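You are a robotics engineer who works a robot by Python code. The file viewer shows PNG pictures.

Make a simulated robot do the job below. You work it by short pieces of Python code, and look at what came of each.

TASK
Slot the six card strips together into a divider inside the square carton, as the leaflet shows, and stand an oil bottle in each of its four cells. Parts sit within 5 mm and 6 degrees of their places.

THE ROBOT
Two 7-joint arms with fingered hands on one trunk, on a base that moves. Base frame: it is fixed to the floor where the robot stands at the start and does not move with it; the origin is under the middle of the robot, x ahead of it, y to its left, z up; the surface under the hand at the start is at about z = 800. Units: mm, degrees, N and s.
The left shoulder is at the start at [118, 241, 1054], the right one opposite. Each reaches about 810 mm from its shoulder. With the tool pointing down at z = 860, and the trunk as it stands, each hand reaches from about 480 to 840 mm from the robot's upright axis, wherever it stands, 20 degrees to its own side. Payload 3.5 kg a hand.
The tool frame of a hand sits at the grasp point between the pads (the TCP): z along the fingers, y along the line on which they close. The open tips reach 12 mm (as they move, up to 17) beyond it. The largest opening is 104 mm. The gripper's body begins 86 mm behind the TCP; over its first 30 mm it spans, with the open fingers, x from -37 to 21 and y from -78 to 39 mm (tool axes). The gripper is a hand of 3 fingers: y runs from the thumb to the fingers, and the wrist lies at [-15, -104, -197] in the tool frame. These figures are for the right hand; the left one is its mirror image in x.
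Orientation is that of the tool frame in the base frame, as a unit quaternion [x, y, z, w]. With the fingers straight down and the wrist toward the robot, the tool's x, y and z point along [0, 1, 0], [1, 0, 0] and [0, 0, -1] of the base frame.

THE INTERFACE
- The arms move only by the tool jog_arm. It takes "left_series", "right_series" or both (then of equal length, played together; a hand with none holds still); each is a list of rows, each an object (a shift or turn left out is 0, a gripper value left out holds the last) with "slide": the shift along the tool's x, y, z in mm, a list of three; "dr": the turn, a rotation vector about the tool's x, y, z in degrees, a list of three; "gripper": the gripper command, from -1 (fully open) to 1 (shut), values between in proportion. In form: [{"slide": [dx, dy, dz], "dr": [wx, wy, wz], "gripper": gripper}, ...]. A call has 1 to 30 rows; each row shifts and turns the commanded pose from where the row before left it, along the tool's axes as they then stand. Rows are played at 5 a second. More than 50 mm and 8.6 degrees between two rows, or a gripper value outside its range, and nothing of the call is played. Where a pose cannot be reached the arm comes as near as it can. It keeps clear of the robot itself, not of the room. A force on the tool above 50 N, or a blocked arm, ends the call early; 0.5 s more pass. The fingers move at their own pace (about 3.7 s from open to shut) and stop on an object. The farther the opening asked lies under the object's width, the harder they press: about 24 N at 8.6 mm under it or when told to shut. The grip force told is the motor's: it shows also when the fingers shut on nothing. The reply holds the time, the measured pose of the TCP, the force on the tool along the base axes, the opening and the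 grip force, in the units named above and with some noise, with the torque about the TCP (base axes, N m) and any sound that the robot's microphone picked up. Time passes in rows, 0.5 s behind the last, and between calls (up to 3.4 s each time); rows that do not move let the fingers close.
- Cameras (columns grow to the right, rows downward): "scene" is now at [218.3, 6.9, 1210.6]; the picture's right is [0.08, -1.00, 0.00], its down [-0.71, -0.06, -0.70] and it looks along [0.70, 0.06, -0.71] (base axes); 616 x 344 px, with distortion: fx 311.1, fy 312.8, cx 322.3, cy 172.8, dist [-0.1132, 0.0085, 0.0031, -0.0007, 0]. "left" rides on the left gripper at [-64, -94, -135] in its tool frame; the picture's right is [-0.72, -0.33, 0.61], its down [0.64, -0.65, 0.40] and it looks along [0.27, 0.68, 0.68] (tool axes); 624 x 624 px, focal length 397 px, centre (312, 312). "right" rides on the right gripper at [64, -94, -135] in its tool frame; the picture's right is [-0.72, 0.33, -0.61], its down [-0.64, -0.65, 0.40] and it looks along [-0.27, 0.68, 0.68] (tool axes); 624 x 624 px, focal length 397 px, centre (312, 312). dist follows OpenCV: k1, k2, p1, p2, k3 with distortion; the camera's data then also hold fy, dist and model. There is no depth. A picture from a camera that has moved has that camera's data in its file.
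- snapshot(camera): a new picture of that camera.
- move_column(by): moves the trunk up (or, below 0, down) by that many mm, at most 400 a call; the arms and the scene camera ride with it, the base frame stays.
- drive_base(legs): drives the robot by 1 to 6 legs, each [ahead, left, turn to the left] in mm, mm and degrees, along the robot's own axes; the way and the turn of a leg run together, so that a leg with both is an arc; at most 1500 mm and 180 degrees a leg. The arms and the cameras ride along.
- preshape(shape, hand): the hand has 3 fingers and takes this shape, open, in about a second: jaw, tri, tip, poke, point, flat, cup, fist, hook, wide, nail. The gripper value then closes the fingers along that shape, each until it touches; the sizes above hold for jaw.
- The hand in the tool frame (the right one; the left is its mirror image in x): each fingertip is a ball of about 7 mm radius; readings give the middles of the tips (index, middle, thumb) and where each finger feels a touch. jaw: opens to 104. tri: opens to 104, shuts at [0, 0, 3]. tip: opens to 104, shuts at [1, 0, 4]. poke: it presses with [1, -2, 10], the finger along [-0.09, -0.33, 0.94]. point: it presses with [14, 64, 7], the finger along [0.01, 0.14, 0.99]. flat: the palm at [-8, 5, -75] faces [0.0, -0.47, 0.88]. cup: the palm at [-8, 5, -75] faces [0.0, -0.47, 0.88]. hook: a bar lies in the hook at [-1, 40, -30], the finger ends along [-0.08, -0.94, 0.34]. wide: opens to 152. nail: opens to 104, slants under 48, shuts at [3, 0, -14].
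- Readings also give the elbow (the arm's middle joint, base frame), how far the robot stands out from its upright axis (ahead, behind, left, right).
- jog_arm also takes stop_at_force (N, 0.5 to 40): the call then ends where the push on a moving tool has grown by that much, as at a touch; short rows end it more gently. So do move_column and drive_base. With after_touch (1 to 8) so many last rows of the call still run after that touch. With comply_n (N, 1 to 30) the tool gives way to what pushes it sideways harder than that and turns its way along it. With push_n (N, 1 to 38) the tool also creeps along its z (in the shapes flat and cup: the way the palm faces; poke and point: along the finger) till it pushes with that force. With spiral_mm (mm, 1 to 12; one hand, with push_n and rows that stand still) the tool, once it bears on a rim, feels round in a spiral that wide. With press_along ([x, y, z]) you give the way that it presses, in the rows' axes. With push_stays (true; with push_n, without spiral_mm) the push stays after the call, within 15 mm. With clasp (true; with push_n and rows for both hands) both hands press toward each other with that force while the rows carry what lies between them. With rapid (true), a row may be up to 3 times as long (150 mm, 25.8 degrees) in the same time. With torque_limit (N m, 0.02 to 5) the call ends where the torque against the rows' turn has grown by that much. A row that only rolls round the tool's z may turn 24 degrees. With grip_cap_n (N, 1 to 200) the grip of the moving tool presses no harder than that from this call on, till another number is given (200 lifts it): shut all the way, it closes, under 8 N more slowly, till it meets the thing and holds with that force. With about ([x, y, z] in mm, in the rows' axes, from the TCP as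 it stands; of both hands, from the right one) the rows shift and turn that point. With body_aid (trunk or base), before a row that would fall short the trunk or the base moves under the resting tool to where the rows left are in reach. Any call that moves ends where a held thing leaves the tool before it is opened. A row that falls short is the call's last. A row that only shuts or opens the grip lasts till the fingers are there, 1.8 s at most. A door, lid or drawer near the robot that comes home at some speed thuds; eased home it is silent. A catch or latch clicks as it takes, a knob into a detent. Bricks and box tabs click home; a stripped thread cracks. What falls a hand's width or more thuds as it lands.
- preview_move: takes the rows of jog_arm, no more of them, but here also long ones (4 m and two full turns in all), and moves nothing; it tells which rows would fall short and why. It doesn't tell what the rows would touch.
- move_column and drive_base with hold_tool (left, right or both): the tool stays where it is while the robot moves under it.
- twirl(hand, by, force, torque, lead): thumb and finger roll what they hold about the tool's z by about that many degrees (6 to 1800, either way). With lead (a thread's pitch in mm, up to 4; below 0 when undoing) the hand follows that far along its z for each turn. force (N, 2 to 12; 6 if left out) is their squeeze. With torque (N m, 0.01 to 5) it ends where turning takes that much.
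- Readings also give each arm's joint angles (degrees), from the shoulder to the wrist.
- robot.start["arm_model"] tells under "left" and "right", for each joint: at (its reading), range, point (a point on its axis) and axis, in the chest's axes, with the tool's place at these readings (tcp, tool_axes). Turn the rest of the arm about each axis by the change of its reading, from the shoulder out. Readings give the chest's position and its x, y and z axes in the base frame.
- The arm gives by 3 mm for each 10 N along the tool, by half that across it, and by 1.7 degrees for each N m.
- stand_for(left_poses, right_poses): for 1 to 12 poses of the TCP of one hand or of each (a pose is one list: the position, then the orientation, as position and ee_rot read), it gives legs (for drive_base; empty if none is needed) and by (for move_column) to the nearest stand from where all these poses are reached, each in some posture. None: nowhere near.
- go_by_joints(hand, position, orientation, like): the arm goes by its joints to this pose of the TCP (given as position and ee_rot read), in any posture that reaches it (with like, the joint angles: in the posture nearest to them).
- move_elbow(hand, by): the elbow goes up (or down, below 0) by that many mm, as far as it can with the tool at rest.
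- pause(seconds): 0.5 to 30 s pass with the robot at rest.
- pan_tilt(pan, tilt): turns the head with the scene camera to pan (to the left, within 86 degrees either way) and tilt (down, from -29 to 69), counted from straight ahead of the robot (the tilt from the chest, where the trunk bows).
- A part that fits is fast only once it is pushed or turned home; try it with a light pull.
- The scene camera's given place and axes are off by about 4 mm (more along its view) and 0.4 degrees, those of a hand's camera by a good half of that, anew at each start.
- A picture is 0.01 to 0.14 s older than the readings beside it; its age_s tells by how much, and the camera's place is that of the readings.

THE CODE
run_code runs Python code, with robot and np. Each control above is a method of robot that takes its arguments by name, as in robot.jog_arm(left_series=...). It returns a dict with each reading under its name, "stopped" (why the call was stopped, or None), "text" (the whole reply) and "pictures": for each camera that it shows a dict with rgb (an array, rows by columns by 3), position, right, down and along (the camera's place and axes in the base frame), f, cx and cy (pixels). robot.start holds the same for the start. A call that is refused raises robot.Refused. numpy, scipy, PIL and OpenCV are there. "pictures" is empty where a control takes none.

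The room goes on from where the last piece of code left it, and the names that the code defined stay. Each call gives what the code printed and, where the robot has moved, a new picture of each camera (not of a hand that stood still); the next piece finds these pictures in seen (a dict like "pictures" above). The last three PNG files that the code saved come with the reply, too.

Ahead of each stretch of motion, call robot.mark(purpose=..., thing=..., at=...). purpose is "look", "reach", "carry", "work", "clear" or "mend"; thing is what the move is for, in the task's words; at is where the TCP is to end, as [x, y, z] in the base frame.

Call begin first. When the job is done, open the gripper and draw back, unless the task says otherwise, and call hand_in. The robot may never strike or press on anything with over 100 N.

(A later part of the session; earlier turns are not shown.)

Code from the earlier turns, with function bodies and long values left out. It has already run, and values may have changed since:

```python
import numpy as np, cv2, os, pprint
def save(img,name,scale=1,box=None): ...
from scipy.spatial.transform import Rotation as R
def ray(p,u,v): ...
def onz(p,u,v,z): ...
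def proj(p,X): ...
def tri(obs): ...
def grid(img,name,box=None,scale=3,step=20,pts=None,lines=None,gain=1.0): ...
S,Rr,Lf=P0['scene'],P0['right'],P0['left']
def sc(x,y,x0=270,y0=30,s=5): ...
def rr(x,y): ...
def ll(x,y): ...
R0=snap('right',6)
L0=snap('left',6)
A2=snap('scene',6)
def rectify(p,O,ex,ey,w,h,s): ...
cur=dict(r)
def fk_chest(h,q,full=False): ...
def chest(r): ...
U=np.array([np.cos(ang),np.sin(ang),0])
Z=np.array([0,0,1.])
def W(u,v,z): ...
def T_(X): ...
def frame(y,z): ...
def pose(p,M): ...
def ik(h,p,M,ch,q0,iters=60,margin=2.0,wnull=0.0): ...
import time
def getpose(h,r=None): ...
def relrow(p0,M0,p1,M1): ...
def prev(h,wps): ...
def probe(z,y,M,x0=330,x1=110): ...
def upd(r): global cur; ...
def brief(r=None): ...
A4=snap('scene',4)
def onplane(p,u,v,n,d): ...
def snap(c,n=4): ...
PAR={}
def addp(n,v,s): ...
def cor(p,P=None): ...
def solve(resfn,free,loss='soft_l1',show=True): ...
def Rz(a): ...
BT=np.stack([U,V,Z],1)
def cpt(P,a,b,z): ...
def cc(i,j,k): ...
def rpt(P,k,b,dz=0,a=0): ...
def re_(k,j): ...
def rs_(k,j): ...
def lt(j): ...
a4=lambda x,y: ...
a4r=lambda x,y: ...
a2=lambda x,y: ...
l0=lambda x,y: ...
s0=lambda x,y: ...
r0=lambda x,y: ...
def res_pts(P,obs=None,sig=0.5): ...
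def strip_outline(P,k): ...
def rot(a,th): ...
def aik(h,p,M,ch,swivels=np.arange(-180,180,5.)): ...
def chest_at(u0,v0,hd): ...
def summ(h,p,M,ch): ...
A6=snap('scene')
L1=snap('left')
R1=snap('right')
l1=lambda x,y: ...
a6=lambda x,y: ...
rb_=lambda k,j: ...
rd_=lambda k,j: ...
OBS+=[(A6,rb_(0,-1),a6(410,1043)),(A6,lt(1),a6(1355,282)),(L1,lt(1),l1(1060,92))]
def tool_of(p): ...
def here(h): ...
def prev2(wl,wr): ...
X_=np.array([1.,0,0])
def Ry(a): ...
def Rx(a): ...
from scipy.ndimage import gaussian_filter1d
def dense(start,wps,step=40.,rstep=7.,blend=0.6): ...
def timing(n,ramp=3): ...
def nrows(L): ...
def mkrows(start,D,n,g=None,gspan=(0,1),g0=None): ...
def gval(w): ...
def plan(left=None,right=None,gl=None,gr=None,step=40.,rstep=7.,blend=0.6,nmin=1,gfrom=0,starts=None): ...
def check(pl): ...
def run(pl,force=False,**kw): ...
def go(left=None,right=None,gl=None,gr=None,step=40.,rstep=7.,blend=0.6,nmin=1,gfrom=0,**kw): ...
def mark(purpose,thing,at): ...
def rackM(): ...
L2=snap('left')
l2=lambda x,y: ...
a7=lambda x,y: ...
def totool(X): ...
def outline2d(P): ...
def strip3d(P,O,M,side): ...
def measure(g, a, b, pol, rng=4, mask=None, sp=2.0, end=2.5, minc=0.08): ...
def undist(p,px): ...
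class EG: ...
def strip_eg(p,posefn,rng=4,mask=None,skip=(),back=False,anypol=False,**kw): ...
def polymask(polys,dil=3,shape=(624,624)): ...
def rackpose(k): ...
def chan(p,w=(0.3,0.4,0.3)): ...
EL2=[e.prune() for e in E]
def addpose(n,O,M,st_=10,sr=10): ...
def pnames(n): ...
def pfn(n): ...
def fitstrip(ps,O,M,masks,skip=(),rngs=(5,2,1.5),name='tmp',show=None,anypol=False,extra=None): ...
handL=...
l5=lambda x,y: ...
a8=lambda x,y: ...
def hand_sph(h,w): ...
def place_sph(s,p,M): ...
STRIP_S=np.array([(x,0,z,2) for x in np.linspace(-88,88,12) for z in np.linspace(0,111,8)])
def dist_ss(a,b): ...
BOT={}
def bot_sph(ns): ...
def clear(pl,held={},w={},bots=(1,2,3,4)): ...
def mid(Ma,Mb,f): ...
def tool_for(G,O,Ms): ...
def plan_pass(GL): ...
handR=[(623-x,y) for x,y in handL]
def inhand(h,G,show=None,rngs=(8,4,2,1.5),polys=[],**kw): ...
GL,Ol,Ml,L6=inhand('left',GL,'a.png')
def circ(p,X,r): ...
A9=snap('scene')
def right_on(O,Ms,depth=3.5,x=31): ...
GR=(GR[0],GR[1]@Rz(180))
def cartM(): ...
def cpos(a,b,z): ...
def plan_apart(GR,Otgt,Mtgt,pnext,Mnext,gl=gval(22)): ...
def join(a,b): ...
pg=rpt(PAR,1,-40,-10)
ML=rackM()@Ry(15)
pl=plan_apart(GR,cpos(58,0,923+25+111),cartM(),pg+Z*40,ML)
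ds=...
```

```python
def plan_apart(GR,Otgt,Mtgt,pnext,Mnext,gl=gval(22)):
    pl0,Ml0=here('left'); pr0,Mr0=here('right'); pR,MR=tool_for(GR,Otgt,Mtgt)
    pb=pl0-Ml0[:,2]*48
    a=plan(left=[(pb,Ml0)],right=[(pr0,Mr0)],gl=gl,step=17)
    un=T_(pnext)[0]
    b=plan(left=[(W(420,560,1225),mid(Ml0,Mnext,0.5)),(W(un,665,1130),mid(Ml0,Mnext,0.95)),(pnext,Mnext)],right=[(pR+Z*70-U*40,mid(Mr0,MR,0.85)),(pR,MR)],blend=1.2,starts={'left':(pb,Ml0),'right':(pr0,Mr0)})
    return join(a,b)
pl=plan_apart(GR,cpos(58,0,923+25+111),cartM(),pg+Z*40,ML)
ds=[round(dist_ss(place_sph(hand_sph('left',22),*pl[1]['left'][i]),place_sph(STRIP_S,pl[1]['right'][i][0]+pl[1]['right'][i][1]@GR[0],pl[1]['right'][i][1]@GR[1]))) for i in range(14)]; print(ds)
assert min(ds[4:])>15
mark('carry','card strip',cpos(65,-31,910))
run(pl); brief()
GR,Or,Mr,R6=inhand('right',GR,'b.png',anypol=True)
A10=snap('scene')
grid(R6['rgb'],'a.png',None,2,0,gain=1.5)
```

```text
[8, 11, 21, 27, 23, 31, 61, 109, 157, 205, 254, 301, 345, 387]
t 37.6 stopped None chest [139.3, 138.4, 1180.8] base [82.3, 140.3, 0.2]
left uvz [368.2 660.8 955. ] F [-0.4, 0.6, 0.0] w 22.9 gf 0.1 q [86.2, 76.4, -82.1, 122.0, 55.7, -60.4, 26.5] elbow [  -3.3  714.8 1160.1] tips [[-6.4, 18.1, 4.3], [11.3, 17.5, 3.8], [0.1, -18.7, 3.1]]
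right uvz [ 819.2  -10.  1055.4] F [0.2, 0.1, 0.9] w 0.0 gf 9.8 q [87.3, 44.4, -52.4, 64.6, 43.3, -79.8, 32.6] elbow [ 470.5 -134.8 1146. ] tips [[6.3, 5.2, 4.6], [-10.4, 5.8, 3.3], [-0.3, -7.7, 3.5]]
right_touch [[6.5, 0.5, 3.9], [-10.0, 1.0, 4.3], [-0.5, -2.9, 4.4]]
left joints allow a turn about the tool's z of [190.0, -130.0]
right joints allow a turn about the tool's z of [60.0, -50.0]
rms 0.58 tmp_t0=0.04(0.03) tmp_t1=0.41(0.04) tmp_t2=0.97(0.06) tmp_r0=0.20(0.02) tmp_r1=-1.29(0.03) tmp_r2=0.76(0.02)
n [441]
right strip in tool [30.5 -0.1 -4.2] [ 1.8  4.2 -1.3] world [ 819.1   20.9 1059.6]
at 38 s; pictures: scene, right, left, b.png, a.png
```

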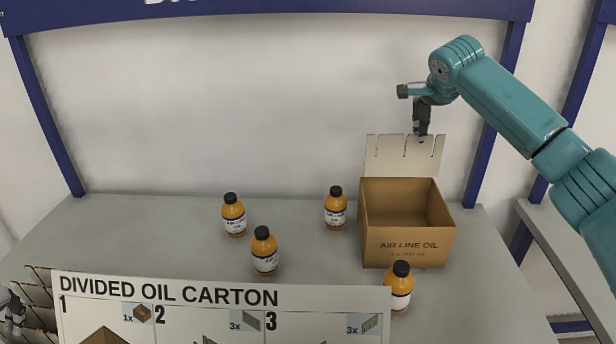

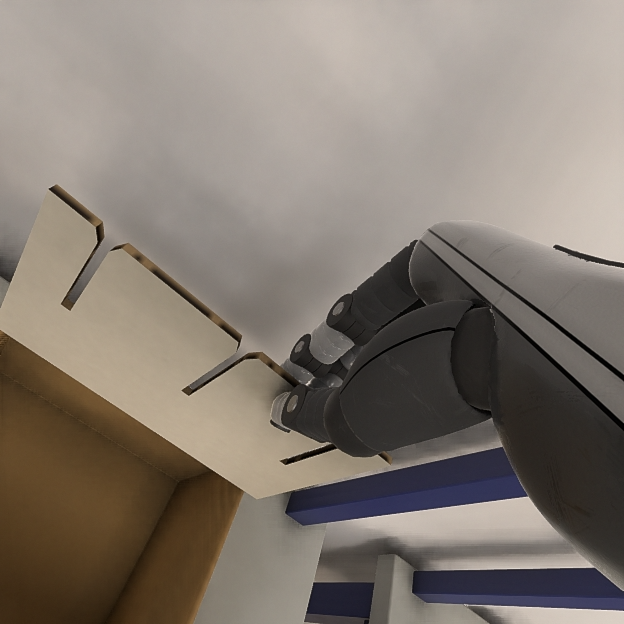

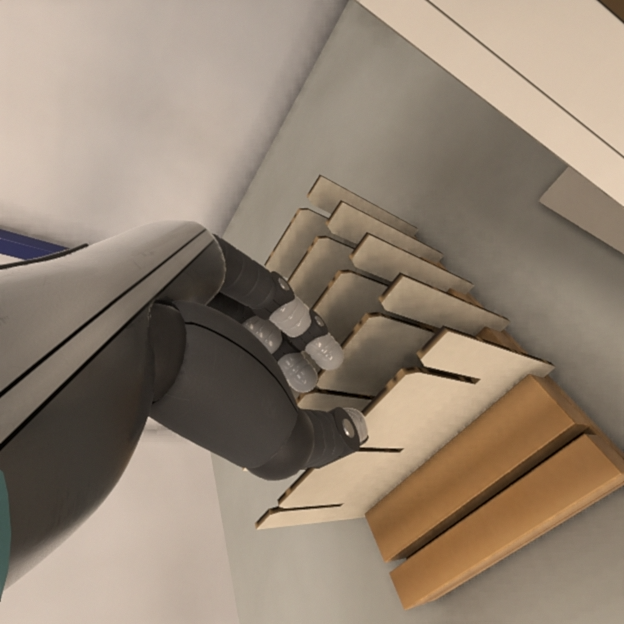

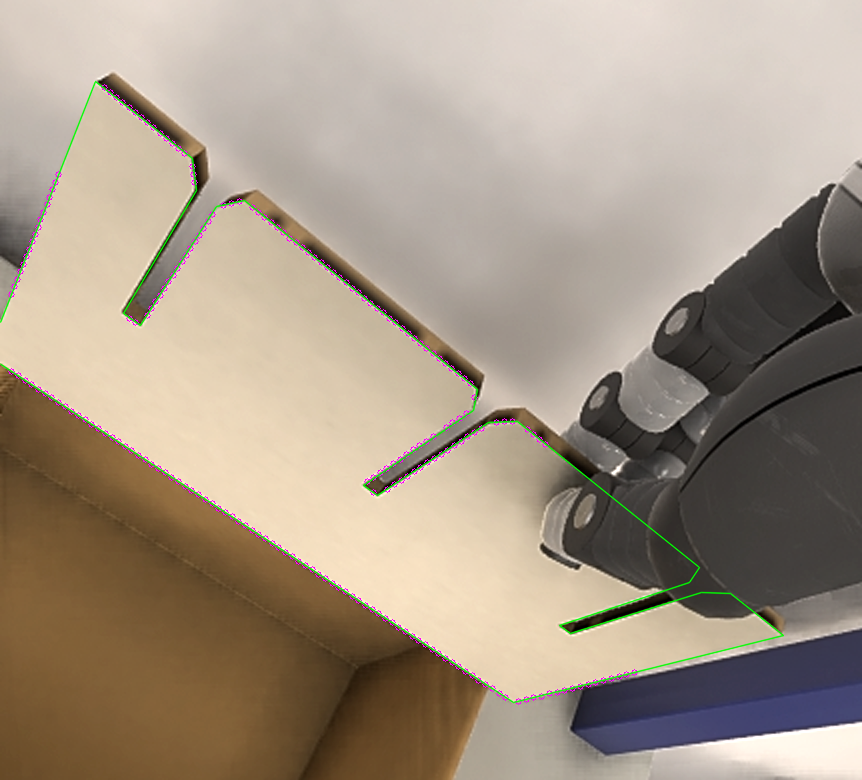

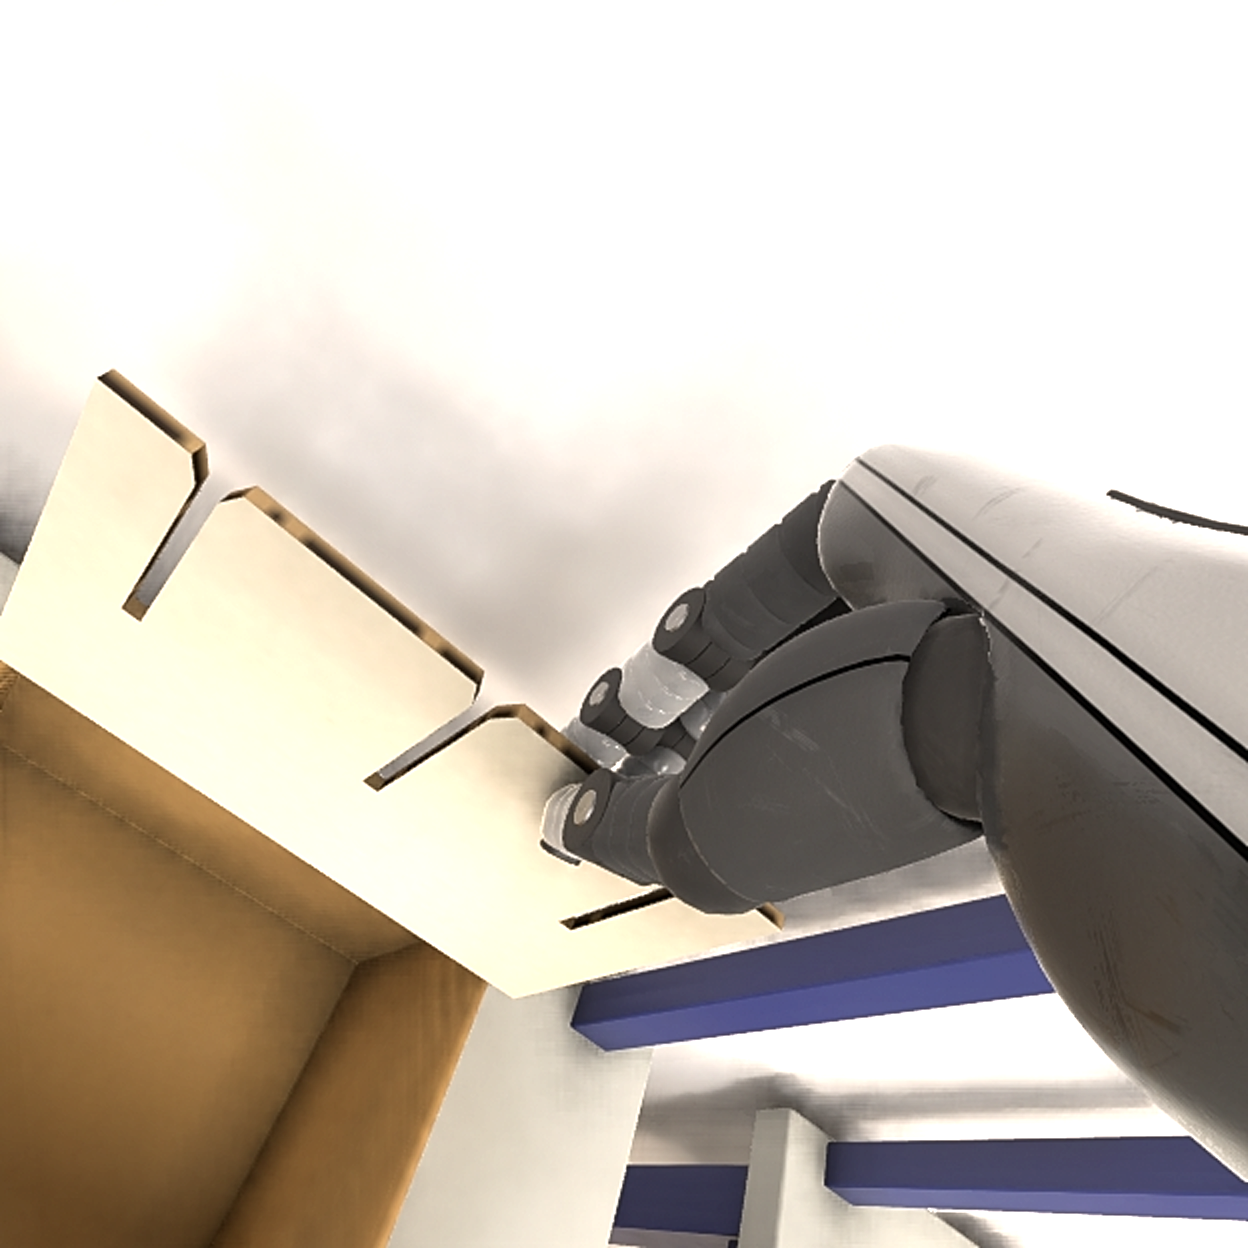

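```python
def enh(p,name,box,scale=3,lines=None,pts=None,k=4,sg=4,step=0):
    a=p['rgbf'] if 'rgbf' in p else p['rgb'].astype(np.float32); b=cv2.GaussianBlur(a,(0,0),sg)
    grid(np.clip(b*0.8+50+(a-b)*k,0,255).astype(np.uint8),name,box,scale,step,lines=lines,pts=pts)
R6b=snap('right',16); print(np.abs(R6b['rgbf']-R6['rgbf']).mean())
enh(R6b,'a.png',(0,320,330,624),4,k=8,step=20)
enh(R0,'b.png',(140,220,400,490),5,k=6,step=20)
enh(A10,'c.png',(345,120,470,280),8,k=2,step=10)
```

```text
1.8131819
at 38 s; pictures: a.png, b.png, c.png
```

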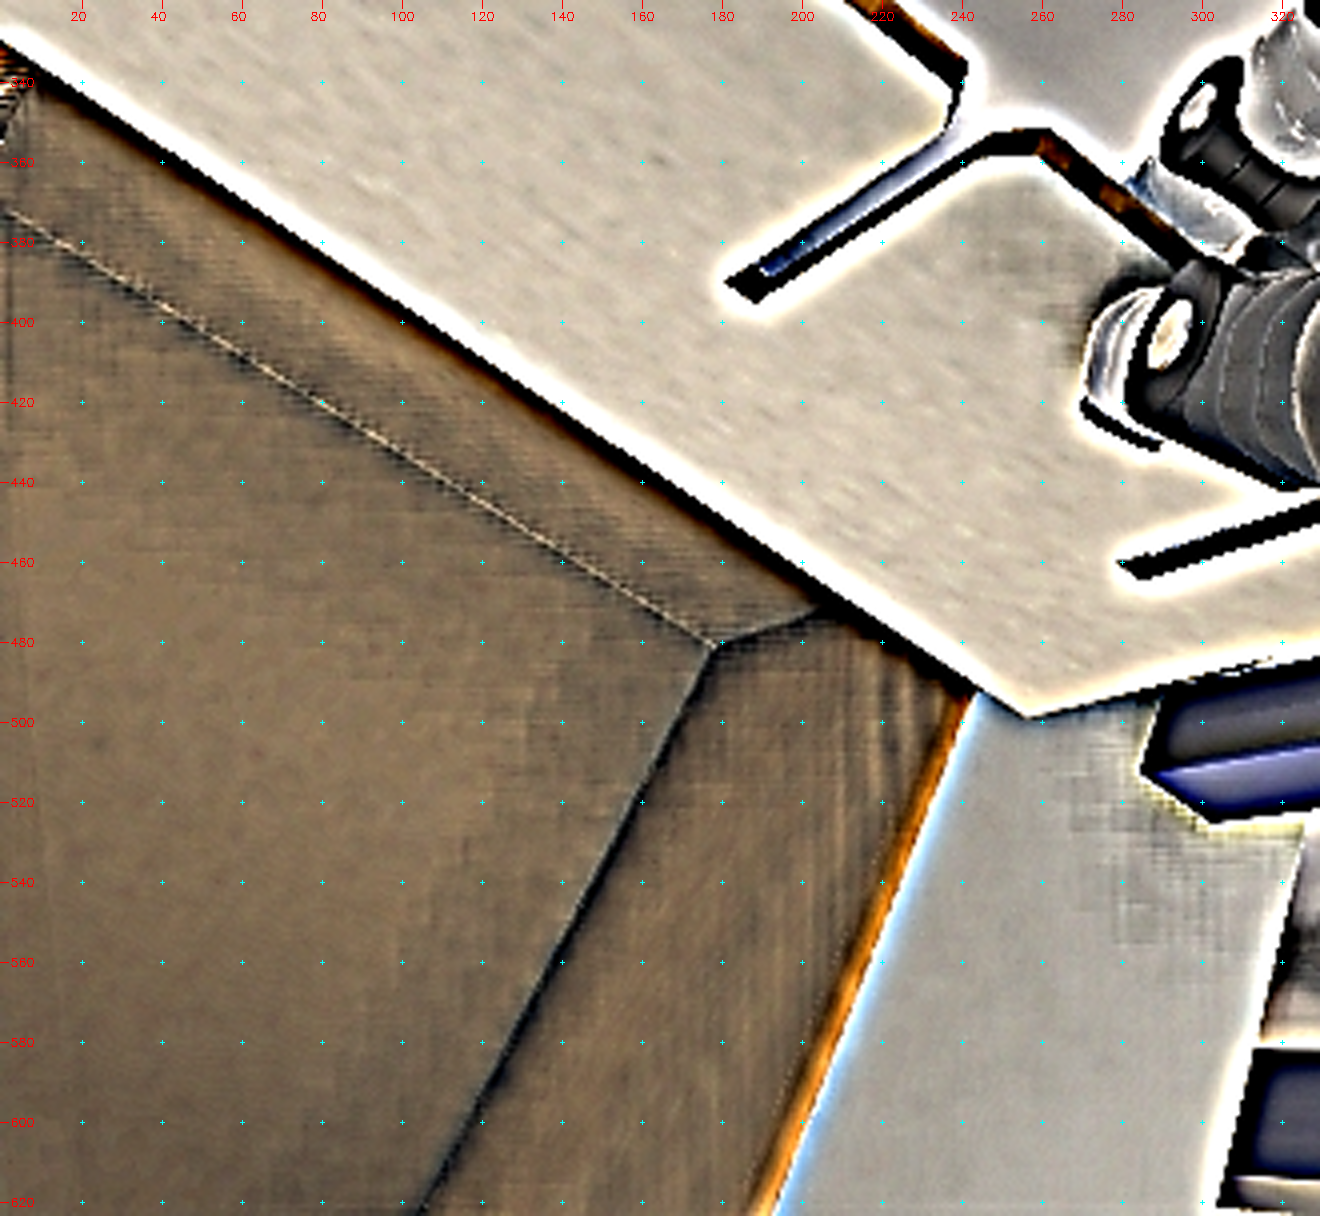

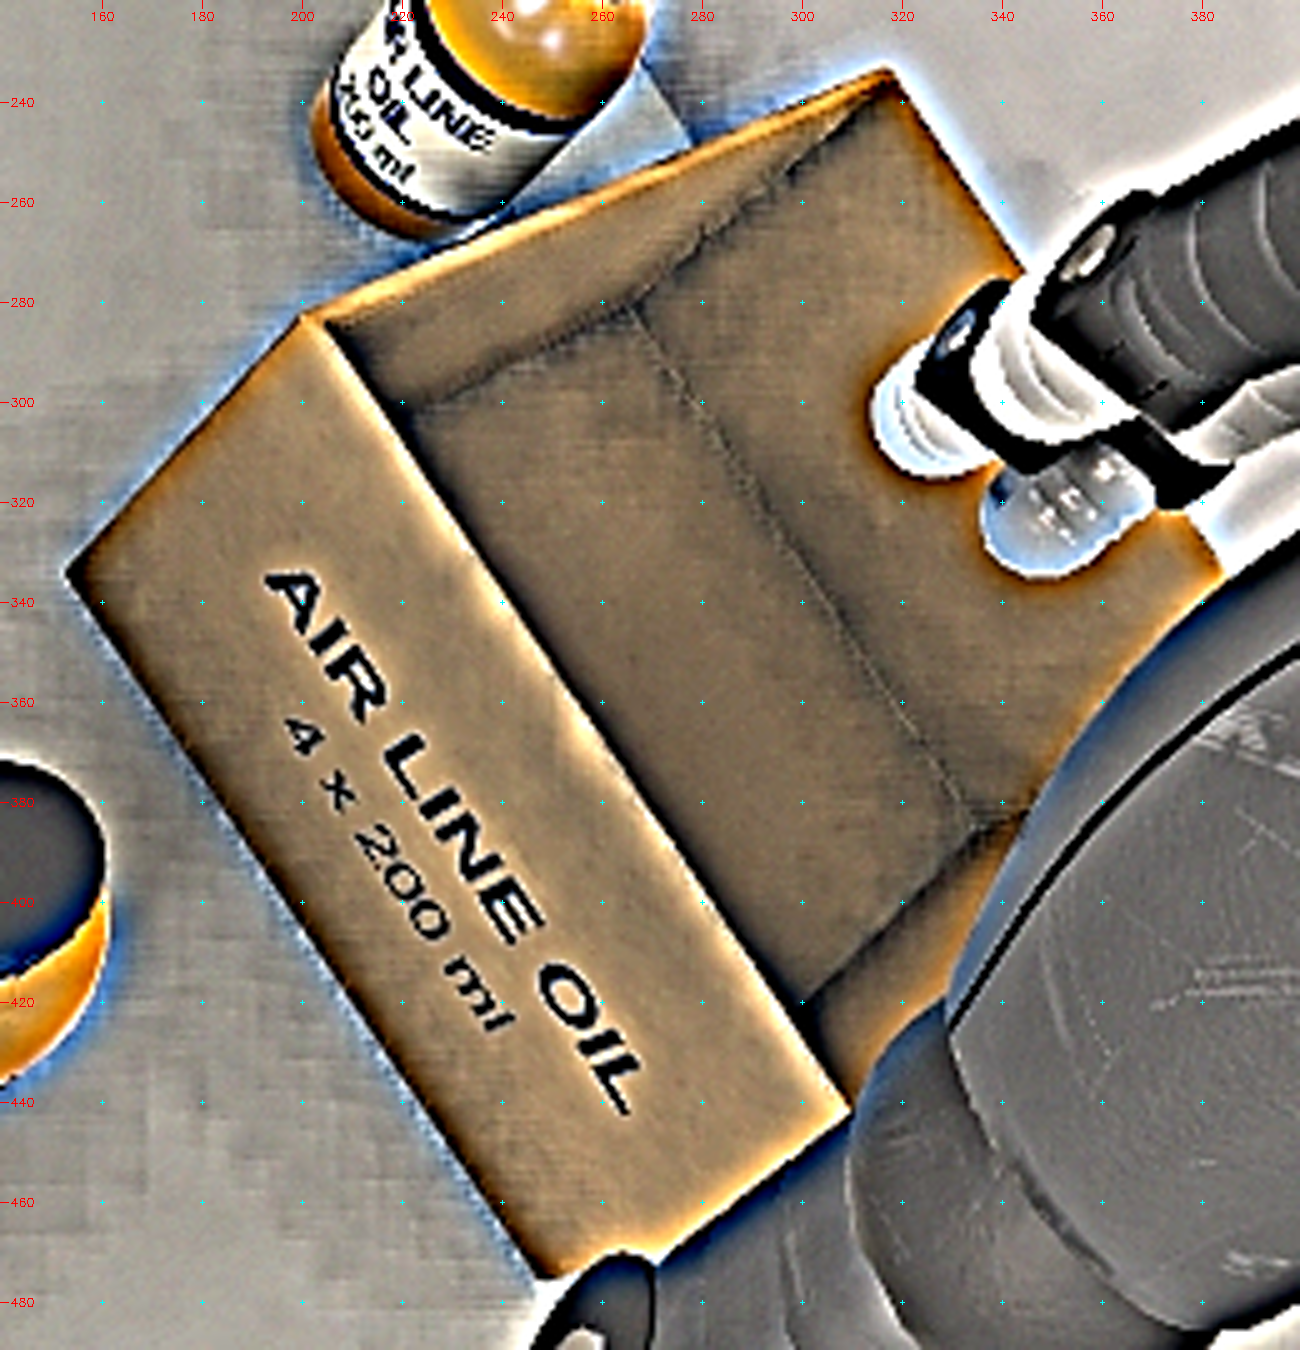

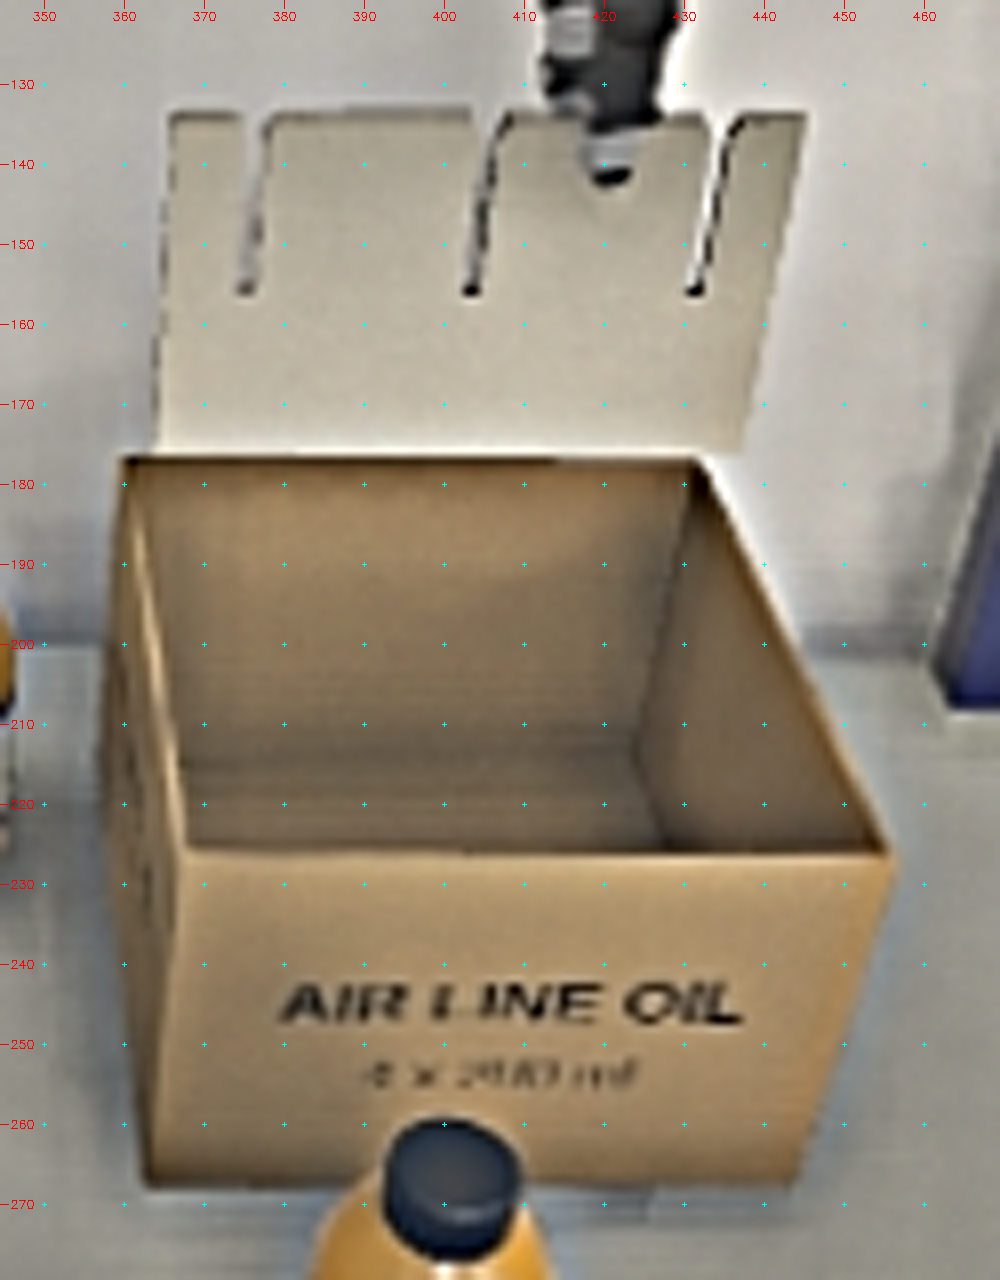

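```python
NPIC=[0]
def reg(p):
    if 'id' not in p:
        NPIC[0]+=1; p['id']=f'p{NPIC[0]}'; sp_,sr_=(1.0,0.06) if p['cam']=='scene' else (1.3,0.2)
        for i in range(3): addp(f"{p['id']}_t{i}",0,sp_); addp(f"{p['id']}_r{i}",0,sr_)
    return pnames(p['id'])
def cor(p,P=None):
    P=P or PAR; c=p['cam']
    if '_M' not in p: p['_M']=R.from_matrix(np.stack([p['right'],p['down'],p['along']],1)).as_matrix()
    M=p['_M']; t=np.array([P[f'{c}_t{i}'] for i in range(3)]); r_=np.array([P[f'{c}_r{i}'] for i in range(3)])
    if 'id' in p: t=t+[P[f"{p['id']}_t{i}"] for i in range(3)]; r_=r_+[P[f"{p['id']}_r{i}"] for i in range(3)]
    q=dict(p); q['position']=np.array(p['position'])+M@t
    q['right'],q['down'],q['along']=(M@cv2.Rodrigues(np.radians(r_))[0]).T
    return q
q=cor(R6); pa=[T_(onz(q,*sc(x,y,0,0,2),800.4)) for x,y in((571,1026),(606,1051))]; print(pa,T_(onz(q,*sc(650,1052,0,0,2),800.4)),T_(onz(q,*sc(612,1245,0,0,2),800.4)))
for n,v,s_ in[('cw',3,1),('cf',3,1),('pu',pa[1][0],8),('pv',pa[1][1],8),('pw',30,5),('pd',30,5),('ta',0,1),('tv',-265,10),('tu',925,15)]: addp(n,v,s_)
CI={}
for n_,key in enumerate([(o,i,j,k) for o in 'oi' for i in(-1,1) for j in(-1,1) for k in(0,1)]): CI[key]=n_
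CK=np.array([(o=='i',i,j,k) for (o,i,j,k) in CI],float)
def cverts(P):
    hw=P['cW']/2-CK[:,0]*P['cw']; z=P['zt']+CK[:,3]*P['cH']+CK[:,0]*(1-CK[:,3])*P['cf']
    return W(P['cu'],P['cv'],0)+np.c_[CK[:,1]*hw,CK[:,2]*hw,z]@(BT@Rz(P['ca'])).T
def tverts(P):
    o=[(a,b,z) for a,b in((0,0),(0,P['pw']),(P['pd'],P['pw']),(P['pd'],0)) for z in(P['zt'],1230)]
    o+=[(-600,P['tv']-P['pv'],P['zt']),(P['tu']-P['pu'],P['tv']-P['pv'],P['zt']),(P['tu']-P['pu'],900,P['zt'])]
    return W(P['pu'],P['pv'],0)+np.array(o)@(BT@Rz(P['ta'])).T
def boxes(strips=(),bots=(1,2,3,4)):
    P=PAR;Mc=BT@Rz(P['ca']);h=P['cW']/2;w=P['cw']/2;zc=P['zt']+P['cH']/2;B=[]
    for sg in(-1,1): B+=[(cpt(P,sg*(h-w),0,zc),Mc,[w,h,P['cH']/2]),(cpt(P,0,sg*(h-w),zc),Mc,[h,w,P['cH']/2])]
    B.append((cpt(P,0,0,P['zt']+P['cf']/2),Mc,[h,h,P['cf']/2]))
    Mt=BT@Rz(P['ta']); B.append((W(P['pu'],P['pv'],1030)+Mt@[P['pd']/2,P['pw']/2,0],Mt,[P['pd']/2,P['pw']/2,230]))
    for O,M in strips: B.append((O+M@[0,0,P['sH']/2],M,[P['sL']/2,P['sT']/2,P['sH']/2]))
    for n in bots: B+=[(np.r_[BOT[n][:2],848],BT,[27,27,48]),(np.r_[BOT[n][:2],905],BT,[15,15,13])]
    B.append((W(343,330,933),BT@Ry(28.9),[3,214,155])); B.append((W(400,330,802),BT,[80,214,3]))
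    return B
def hidden(o,X,B,shrink=0.15):
    hid=np.zeros(len(X),bool)
    for c,M,hs in B:
        a=M.T@(o-c); d=(X-o)@M; hs=np.array(hs)-shrink
        with np.errstate(divide='ignore',invalid='ignore'):
            t1=(-hs-a)/d;t2=(hs-a)/d
        tn=np.minimum(t1,t2).max(1);tf=np.maximum(t1,t2).min(1); hid|=(tn<tf)&(tn<1)&(tf>0)
    return hid
class EG2(EG):
    def __init__(s,p,fn,pairs,B=(),rng=3,mask=None,sig=0.35,sp=3.,end=3):
        s.p=p;s.fn=fn;s.sig=sig;q=cor(p);X=fn(PAR);img=p.get('rgbf',p['rgb']).astype(np.float32);H_,W_=img.shape[:2];I=[];J=[];Px=[np.zeros((0,2))]
        for e in pairs:
            i,j,kind=e; Xs=X[i]+np.linspace(0,1,600)[:,None]*(X[j]-X[i]); zc=(Xs-q['position'])@q['along']; uv=proj(q,Xs)
            ok=(zc>0.55*np.linalg.norm(Xs-q['position'],axis=1))&(uv[:,0]>2)&(uv[:,1]>2)&(uv[:,0]<W_-3)&(uv[:,1]<H_-3)
            if not ok.any(): continue
            ok[ok]&=~hidden(q['position'],Xs[ok],B)
            if mask is not None: ok[ok]&=~mask[uv[ok,1].round().astype(int),uv[ok,0].round().astype(int)]
            idx=np.flatnonzero(ok)
            if len(idx)<3: continue
            weak=kind in('weak','ridge'); al=5 if weak else 1
            for run_ in np.split(idx,np.flatnonzero(np.diff(idx)>1)+1):
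                if len(run_)<3: continue
                u=uv[run_];cs=np.r_[0,np.cumsum(np.linalg.norm(np.diff(u,axis=0),axis=1))]; e_=end+al-1
                if cs[-1]<2*e_: continue
                ts=np.arange(e_,cs[-1]-e_+1e-6,sp*(2 if weak else 1)); f=lambda t:np.c_[np.interp(t,cs,u[:,0]),np.interp(t,cs,u[:,1])]
                C=f(ts);d=f(ts+1)-f(ts-1);d/=np.linalg.norm(d,axis=1)[:,None];n=np.c_[-d[:,1],d[:,0]]
                sv=np.arange(-rng-2.5,rng+2.51,0.25);prof=0
                for k in range(-al,al+1):
                    Q=(C+k*d)[:,None,:]+sv[None,:,None]*n[:,None,:]
                    prof=prof+cv2.remap(img,Q[...,0].astype(np.float32),Q[...,1].astype(np.float32),cv2.INTER_LINEAR,borderMode=cv2.BORDER_REPLICATE)/(2*al+1)
                if kind=='ridge': gr=-gaussian_filter1d(prof.mean(2),3,axis=1,order=2)*16; th=0.5
                else:
                    g3=gaussian_filter1d(prof,2,axis=1,order=1)*4
                    gr=np.sqrt((g3**2).mean(2)) if kind in(0,'weak') else g3.mean(2)*kind; th=1.0 if weak else 3.5
                for c,nn,gg in zip(C,n,gr):
                    m=10+np.argmax(gg[10:-10])
                    if gg[m]<th or gg[m]<gg[m-1] or gg[m]<gg[m+1]: continue
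                    w=np.clip(gg[m-5:m+6]-0.5*gg[m],0,None); Px.append((c+nn*(w@sv[m-5:m+6])/w.sum())[None]);I.append(i);J.append(j)
        s.I=np.array(I,int);s.J=np.array(J,int);s.px=np.vstack(Px);s.n=np.c_[undist(p,s.px),np.ones(len(s.px))]
def carton_pairs(p,creases=True):
    cl=(BT@Rz(PAR['ca'])).T@(cor(p)['position']-W(PAR['cu'],PAR['cv'],0)); h=PAR['cW']/2; pr=[]
    for ax in(0,1):
        for sg in(-1,1):
            e=[(sg,-1),(sg,1)] if ax==0 else [(-1,sg),(1,sg)]; c=cl[ax]*sg
            if c<h-1: pr.append((CI[('o',*e[0],1)],CI[('o',*e[1],1)],0))
            if c>h: pr+=[(CI[('i',*e[0],1)],CI[('i',*e[1],1)],0)]
            if c>h+25: pr+=[(CI[('o',*e[0],0)],CI[('o',*e[1],0)],0)]
            if creases and c<h-25: pr.append((CI[('i',*e[0],0)],CI[('i',*e[1],0)],'ridge' if ax==0 else 'weak'))
    for i in(-1,1):
        for j in(-1,1):
            if (cl[0]*i>h)!=(cl[1]*j>h): pr.append((CI[('o',i,j,0)],CI[('o',i,j,1)],0))
    return pr
def table_pairs(p):
    c=T_(cor(p)['position']); pr=[(0,1,0),(2,3,0),(0,2,0),(8,9,0),(9,10,0)]
    if c[1]>PAR['pv']+60: pr+=[(4,5,0),(2,4,0)]
    if p['cam']!='right' or c[0]<550: pr.remove((2,3,0))
    return pr
def scene_egs(p,strips=(),mask=None,rng=3,creases=True,bots=(1,2,3,4)):
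    B=boxes(strips,bots); return [EG2(p,cverts,carton_pairs(p,creases),B,rng,mask,sig=0.5),EG2(p,tverts,table_pairs(p),B,rng,mask,sig=0.6,sp=4)]
def strip_eg2(p,posefn,others=(),rng=3,mask=None,back=True,bots=(),skip=()):
    O,M=posefn(PAR); q=cor(p); cl=M.T@(q['position']-O); side=np.sign(cl[1])
    fn=lambda P:np.vstack([strip3d(P,*posefn(P),side),strip3d(P,*posefn(P),-side)])
    o=outline2d(PAR);N=len(o); uv=proj(q,fn(PAR)[:N]); area=np.sign(np.sum(uv[:,0]*np.roll(uv[:,1],-1)-uv[:,1]*np.roll(uv[:,0],-1))); pairs=[]
    for i in range(N):
        if i in skip or (p['cam']=='scene' and i not in(0,6,12,18,19,20,21)): continue
        j=(i+1)%N; d=o[j]-o[i]; vis=np.array([d[1],-d[0]])@(cl[[0,2]]-o[i])>0
        if p['cam']=='scene' and vis: continue
        pairs.append((i,j,area if vis else 0))
        if back and vis and i in(0,6,12,18,20): pairs.append((i+N,j+N,0))
    return EG2(p,fn,pairs,boxes(others,bots),rng,mask,sp=2.5)
handRo=[(623-x,y) for x,y in [(0,200),(205,215),(315,280),(315,315),(290,335),(320,430),(420,510),(420,560),(380,560),(150,420),(0,620)]]
mR=polymask([handR+[(623,623)]]); mRo=polymask([handRo]); mL=polymask([handL])
PICS=[(S,polymask([[(500,0),(600,0),(590,105),(500,105)]],shape=(344,616)),()),(A4,polymask([[(430,60),(616,0),(616,100),(490,100),(484,175),(430,175)]],shape=(344,616)),()),(R0,mRo,()),(R1,mRo,()),(L6,mL,()),
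 (A9,polymask([[(380,0),(616,0),(616,260),(480,120)],[(0,0),(240,0),(240,210),(0,210)]],shape=(344,616)),()),(A10,polymask([[(400,30),(460,30),(616,170),(616,280),(400,100)]],shape=(344,616)),[(Or,Mr)]),(R6,mR,[(Or,Mr)])]
fr=[]
for p,_,_ in PICS: fr+=reg(p)
for p in(L0,L1,L2,A2,A6): fr+=reg(p)
addpose('h1',Or,Mr)
GLOB=[f'{c}_{a}{i}' for c in('scene','left','right') for a in'tr' for i in range(3)]+'cu cv ca cW zt cH cw cf pu pv pw pd ta tv tu ru rv ra rp rz lu lv la lz lW sL sH sD sT sw sm sc'.split()
OBS2=OBS[19:]
t0=time.time()
for rg in(4,2):
    EE=[scene_egs(p,sl,m,rg,creases=p['cam']=='right') for p,m,sl in PICS]; ES=[strip_eg2(R6,pfn('h1'),rng=2,mask=mR),strip_eg2(A10,pfn('h1'),rng=2,skip=(20,))]
    AL=sum(EE,[])+ES+EL2
    if rg==2: [e.prune(1.2) for e in AL]
    s=solve(lambda P:np.concatenate([res_pts(P,OBS2)]+[e.res(P) for e in AL]),GLOB+pnames('h1')+fr,loss='cauchy',show=False)
print(time.time()-t0,{n:round(PAR[n],2) for n in GLOB})
for (p,_,_),E in zip(PICS,EE): print(p['cam'],[(len(e.px),round(float(np.std(e.res(PAR))*e.sig),2)) for e in E],np.round([PAR[n] for n in reg(p)],2).tolist())
def wire(p,strips=()):
    q=cor(p);X=cverts(PAR);T=tverts(PAR);L=[]
    seg=lambda a,b:proj(q,a+np.linspace(0,1,12)[:,None]*(b-a))
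    for i,j,_ in carton_pairs(p): L.append(seg(X[i],X[j]))
    for i,j,_ in table_pairs(p): L.append(seg(T[i],T[j]) if i<8 else seg(T[9],T[9]+(T[i if i!=9 else j]-T[9])*0.35))
    for O,M in strips:
        uv=proj(q,strip3d(PAR,O,M,np.sign((q['position']-O)@M[:,1]))); L.append(np.vstack([uv,uv[:1]]))
    return L
grid(R6['rgb'],'a.png',(0,170,540,624),2.5,0,pts=np.vstack([e.px for e in EE[7]]),lines=wire(R6,[pfn('h1')(PAR)]),gain=1.3)
grid(R0['rgb'],'b.png',(140,220,400,490),4,0,pts=np.vstack([e.px for e in EE[2]]),lines=wire(R0),gain=1.3)
grid(A10['rgb'],'c.png',(345,120,500,280),7,0,pts=np.vstack([e.px for e in EE[6]+ES[1:]]),lines=wire(A10,[pfn('h1')(PAR)]))
```

```text
[array([ 883.1, -199.1,  800.4]), array([ 882.2, -226.9,  800.4])] [ 895.8 -258.3  800.4] [ 803.1 -262.1  800.4]
43.34721875190735 {'scene_t0': -1.56, 'scene_t1': 0.39, 'scene_t2': 1.12, 'scene_r0': -0.61, 'scene_r1': -0.03, 'scene_r2': 0.13, 'left_t0': -0.92, 'left_t1': 0.32, 'left_t2': -1.21, 'left_r0': 0.21, 'left_r1': -0.01, 'left_r2': -0.06, 'right_t0': 0.31, 'right_t1': -0.5, 'right_t2': 1.04, 'right_r0': -0.02, 'right_r1': -0.1, 'right_r2': -0.0, 'cu': 761.21, 'cv': 19.28, 'ca': 0.27, 'cW': 187.35, 'zt': 799.86, 'cH': 123.54, 'cw': 3.51, 'cf': 3.23, 'pu': 881.84, 'pv': -225.88, 'pw': 27.44, 'pd': 24.62, 'ta': -1.11, 'tv': -260.7, 'tu': 908.94, 'ru': 330.76, 'rv': 702.66, 'ra': -1.19, 'rp': 40.27, 'rz': 920.48, 'lu': 417.76, 'lv': 331.82, 'la': -0.29, 'lz': 1064.35, 'lW': 421.79, 'sL': 177.33, 'sH': 110.7, 'sD': 55.7, 'sT': 3.79, 'sw': 4.48, 'sm': 10.78, 'sc': 6.14}
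scene [(125, 0.25), (79, 0.26)] [-0.45, 0.28, -0.09, 0.02, 0.01, 0.02]
scene [(64, 0.28), (105, 0.32)] [0.09, 0.03, -0.18, 0.01, -0.02, 0.01]
right [(200, 0.19), (103, 0.24)] [1.04, 0.03, -0.31, -0.03, -0.13, 0.02]
right [(183, 0.22), (149, 0.17)] [0.19, -1.16, -0.12, -0.06, -0.1, 0.01]
left [(218, 0.25), (150, 0.2)] [-0.27, -0.05, -2.2, -0.01, 0.09, -0.01]
scene [(133, 0.25), (91, 0.22)] [0.06, -0.29, 0.09, -0.01, 0.0, -0.02]
scene [(120, 0.25), (92, 0.28)] [0.28, -0.71, 0.43, -0.02, 0.0, -0.0]
right [(102, 0.15), (174, 0.18)] [-1.14, 0.38, 1.56, 0.07, 0.1, -0.02]
at 38 s; pictures: a.png, b.png, c.png
```

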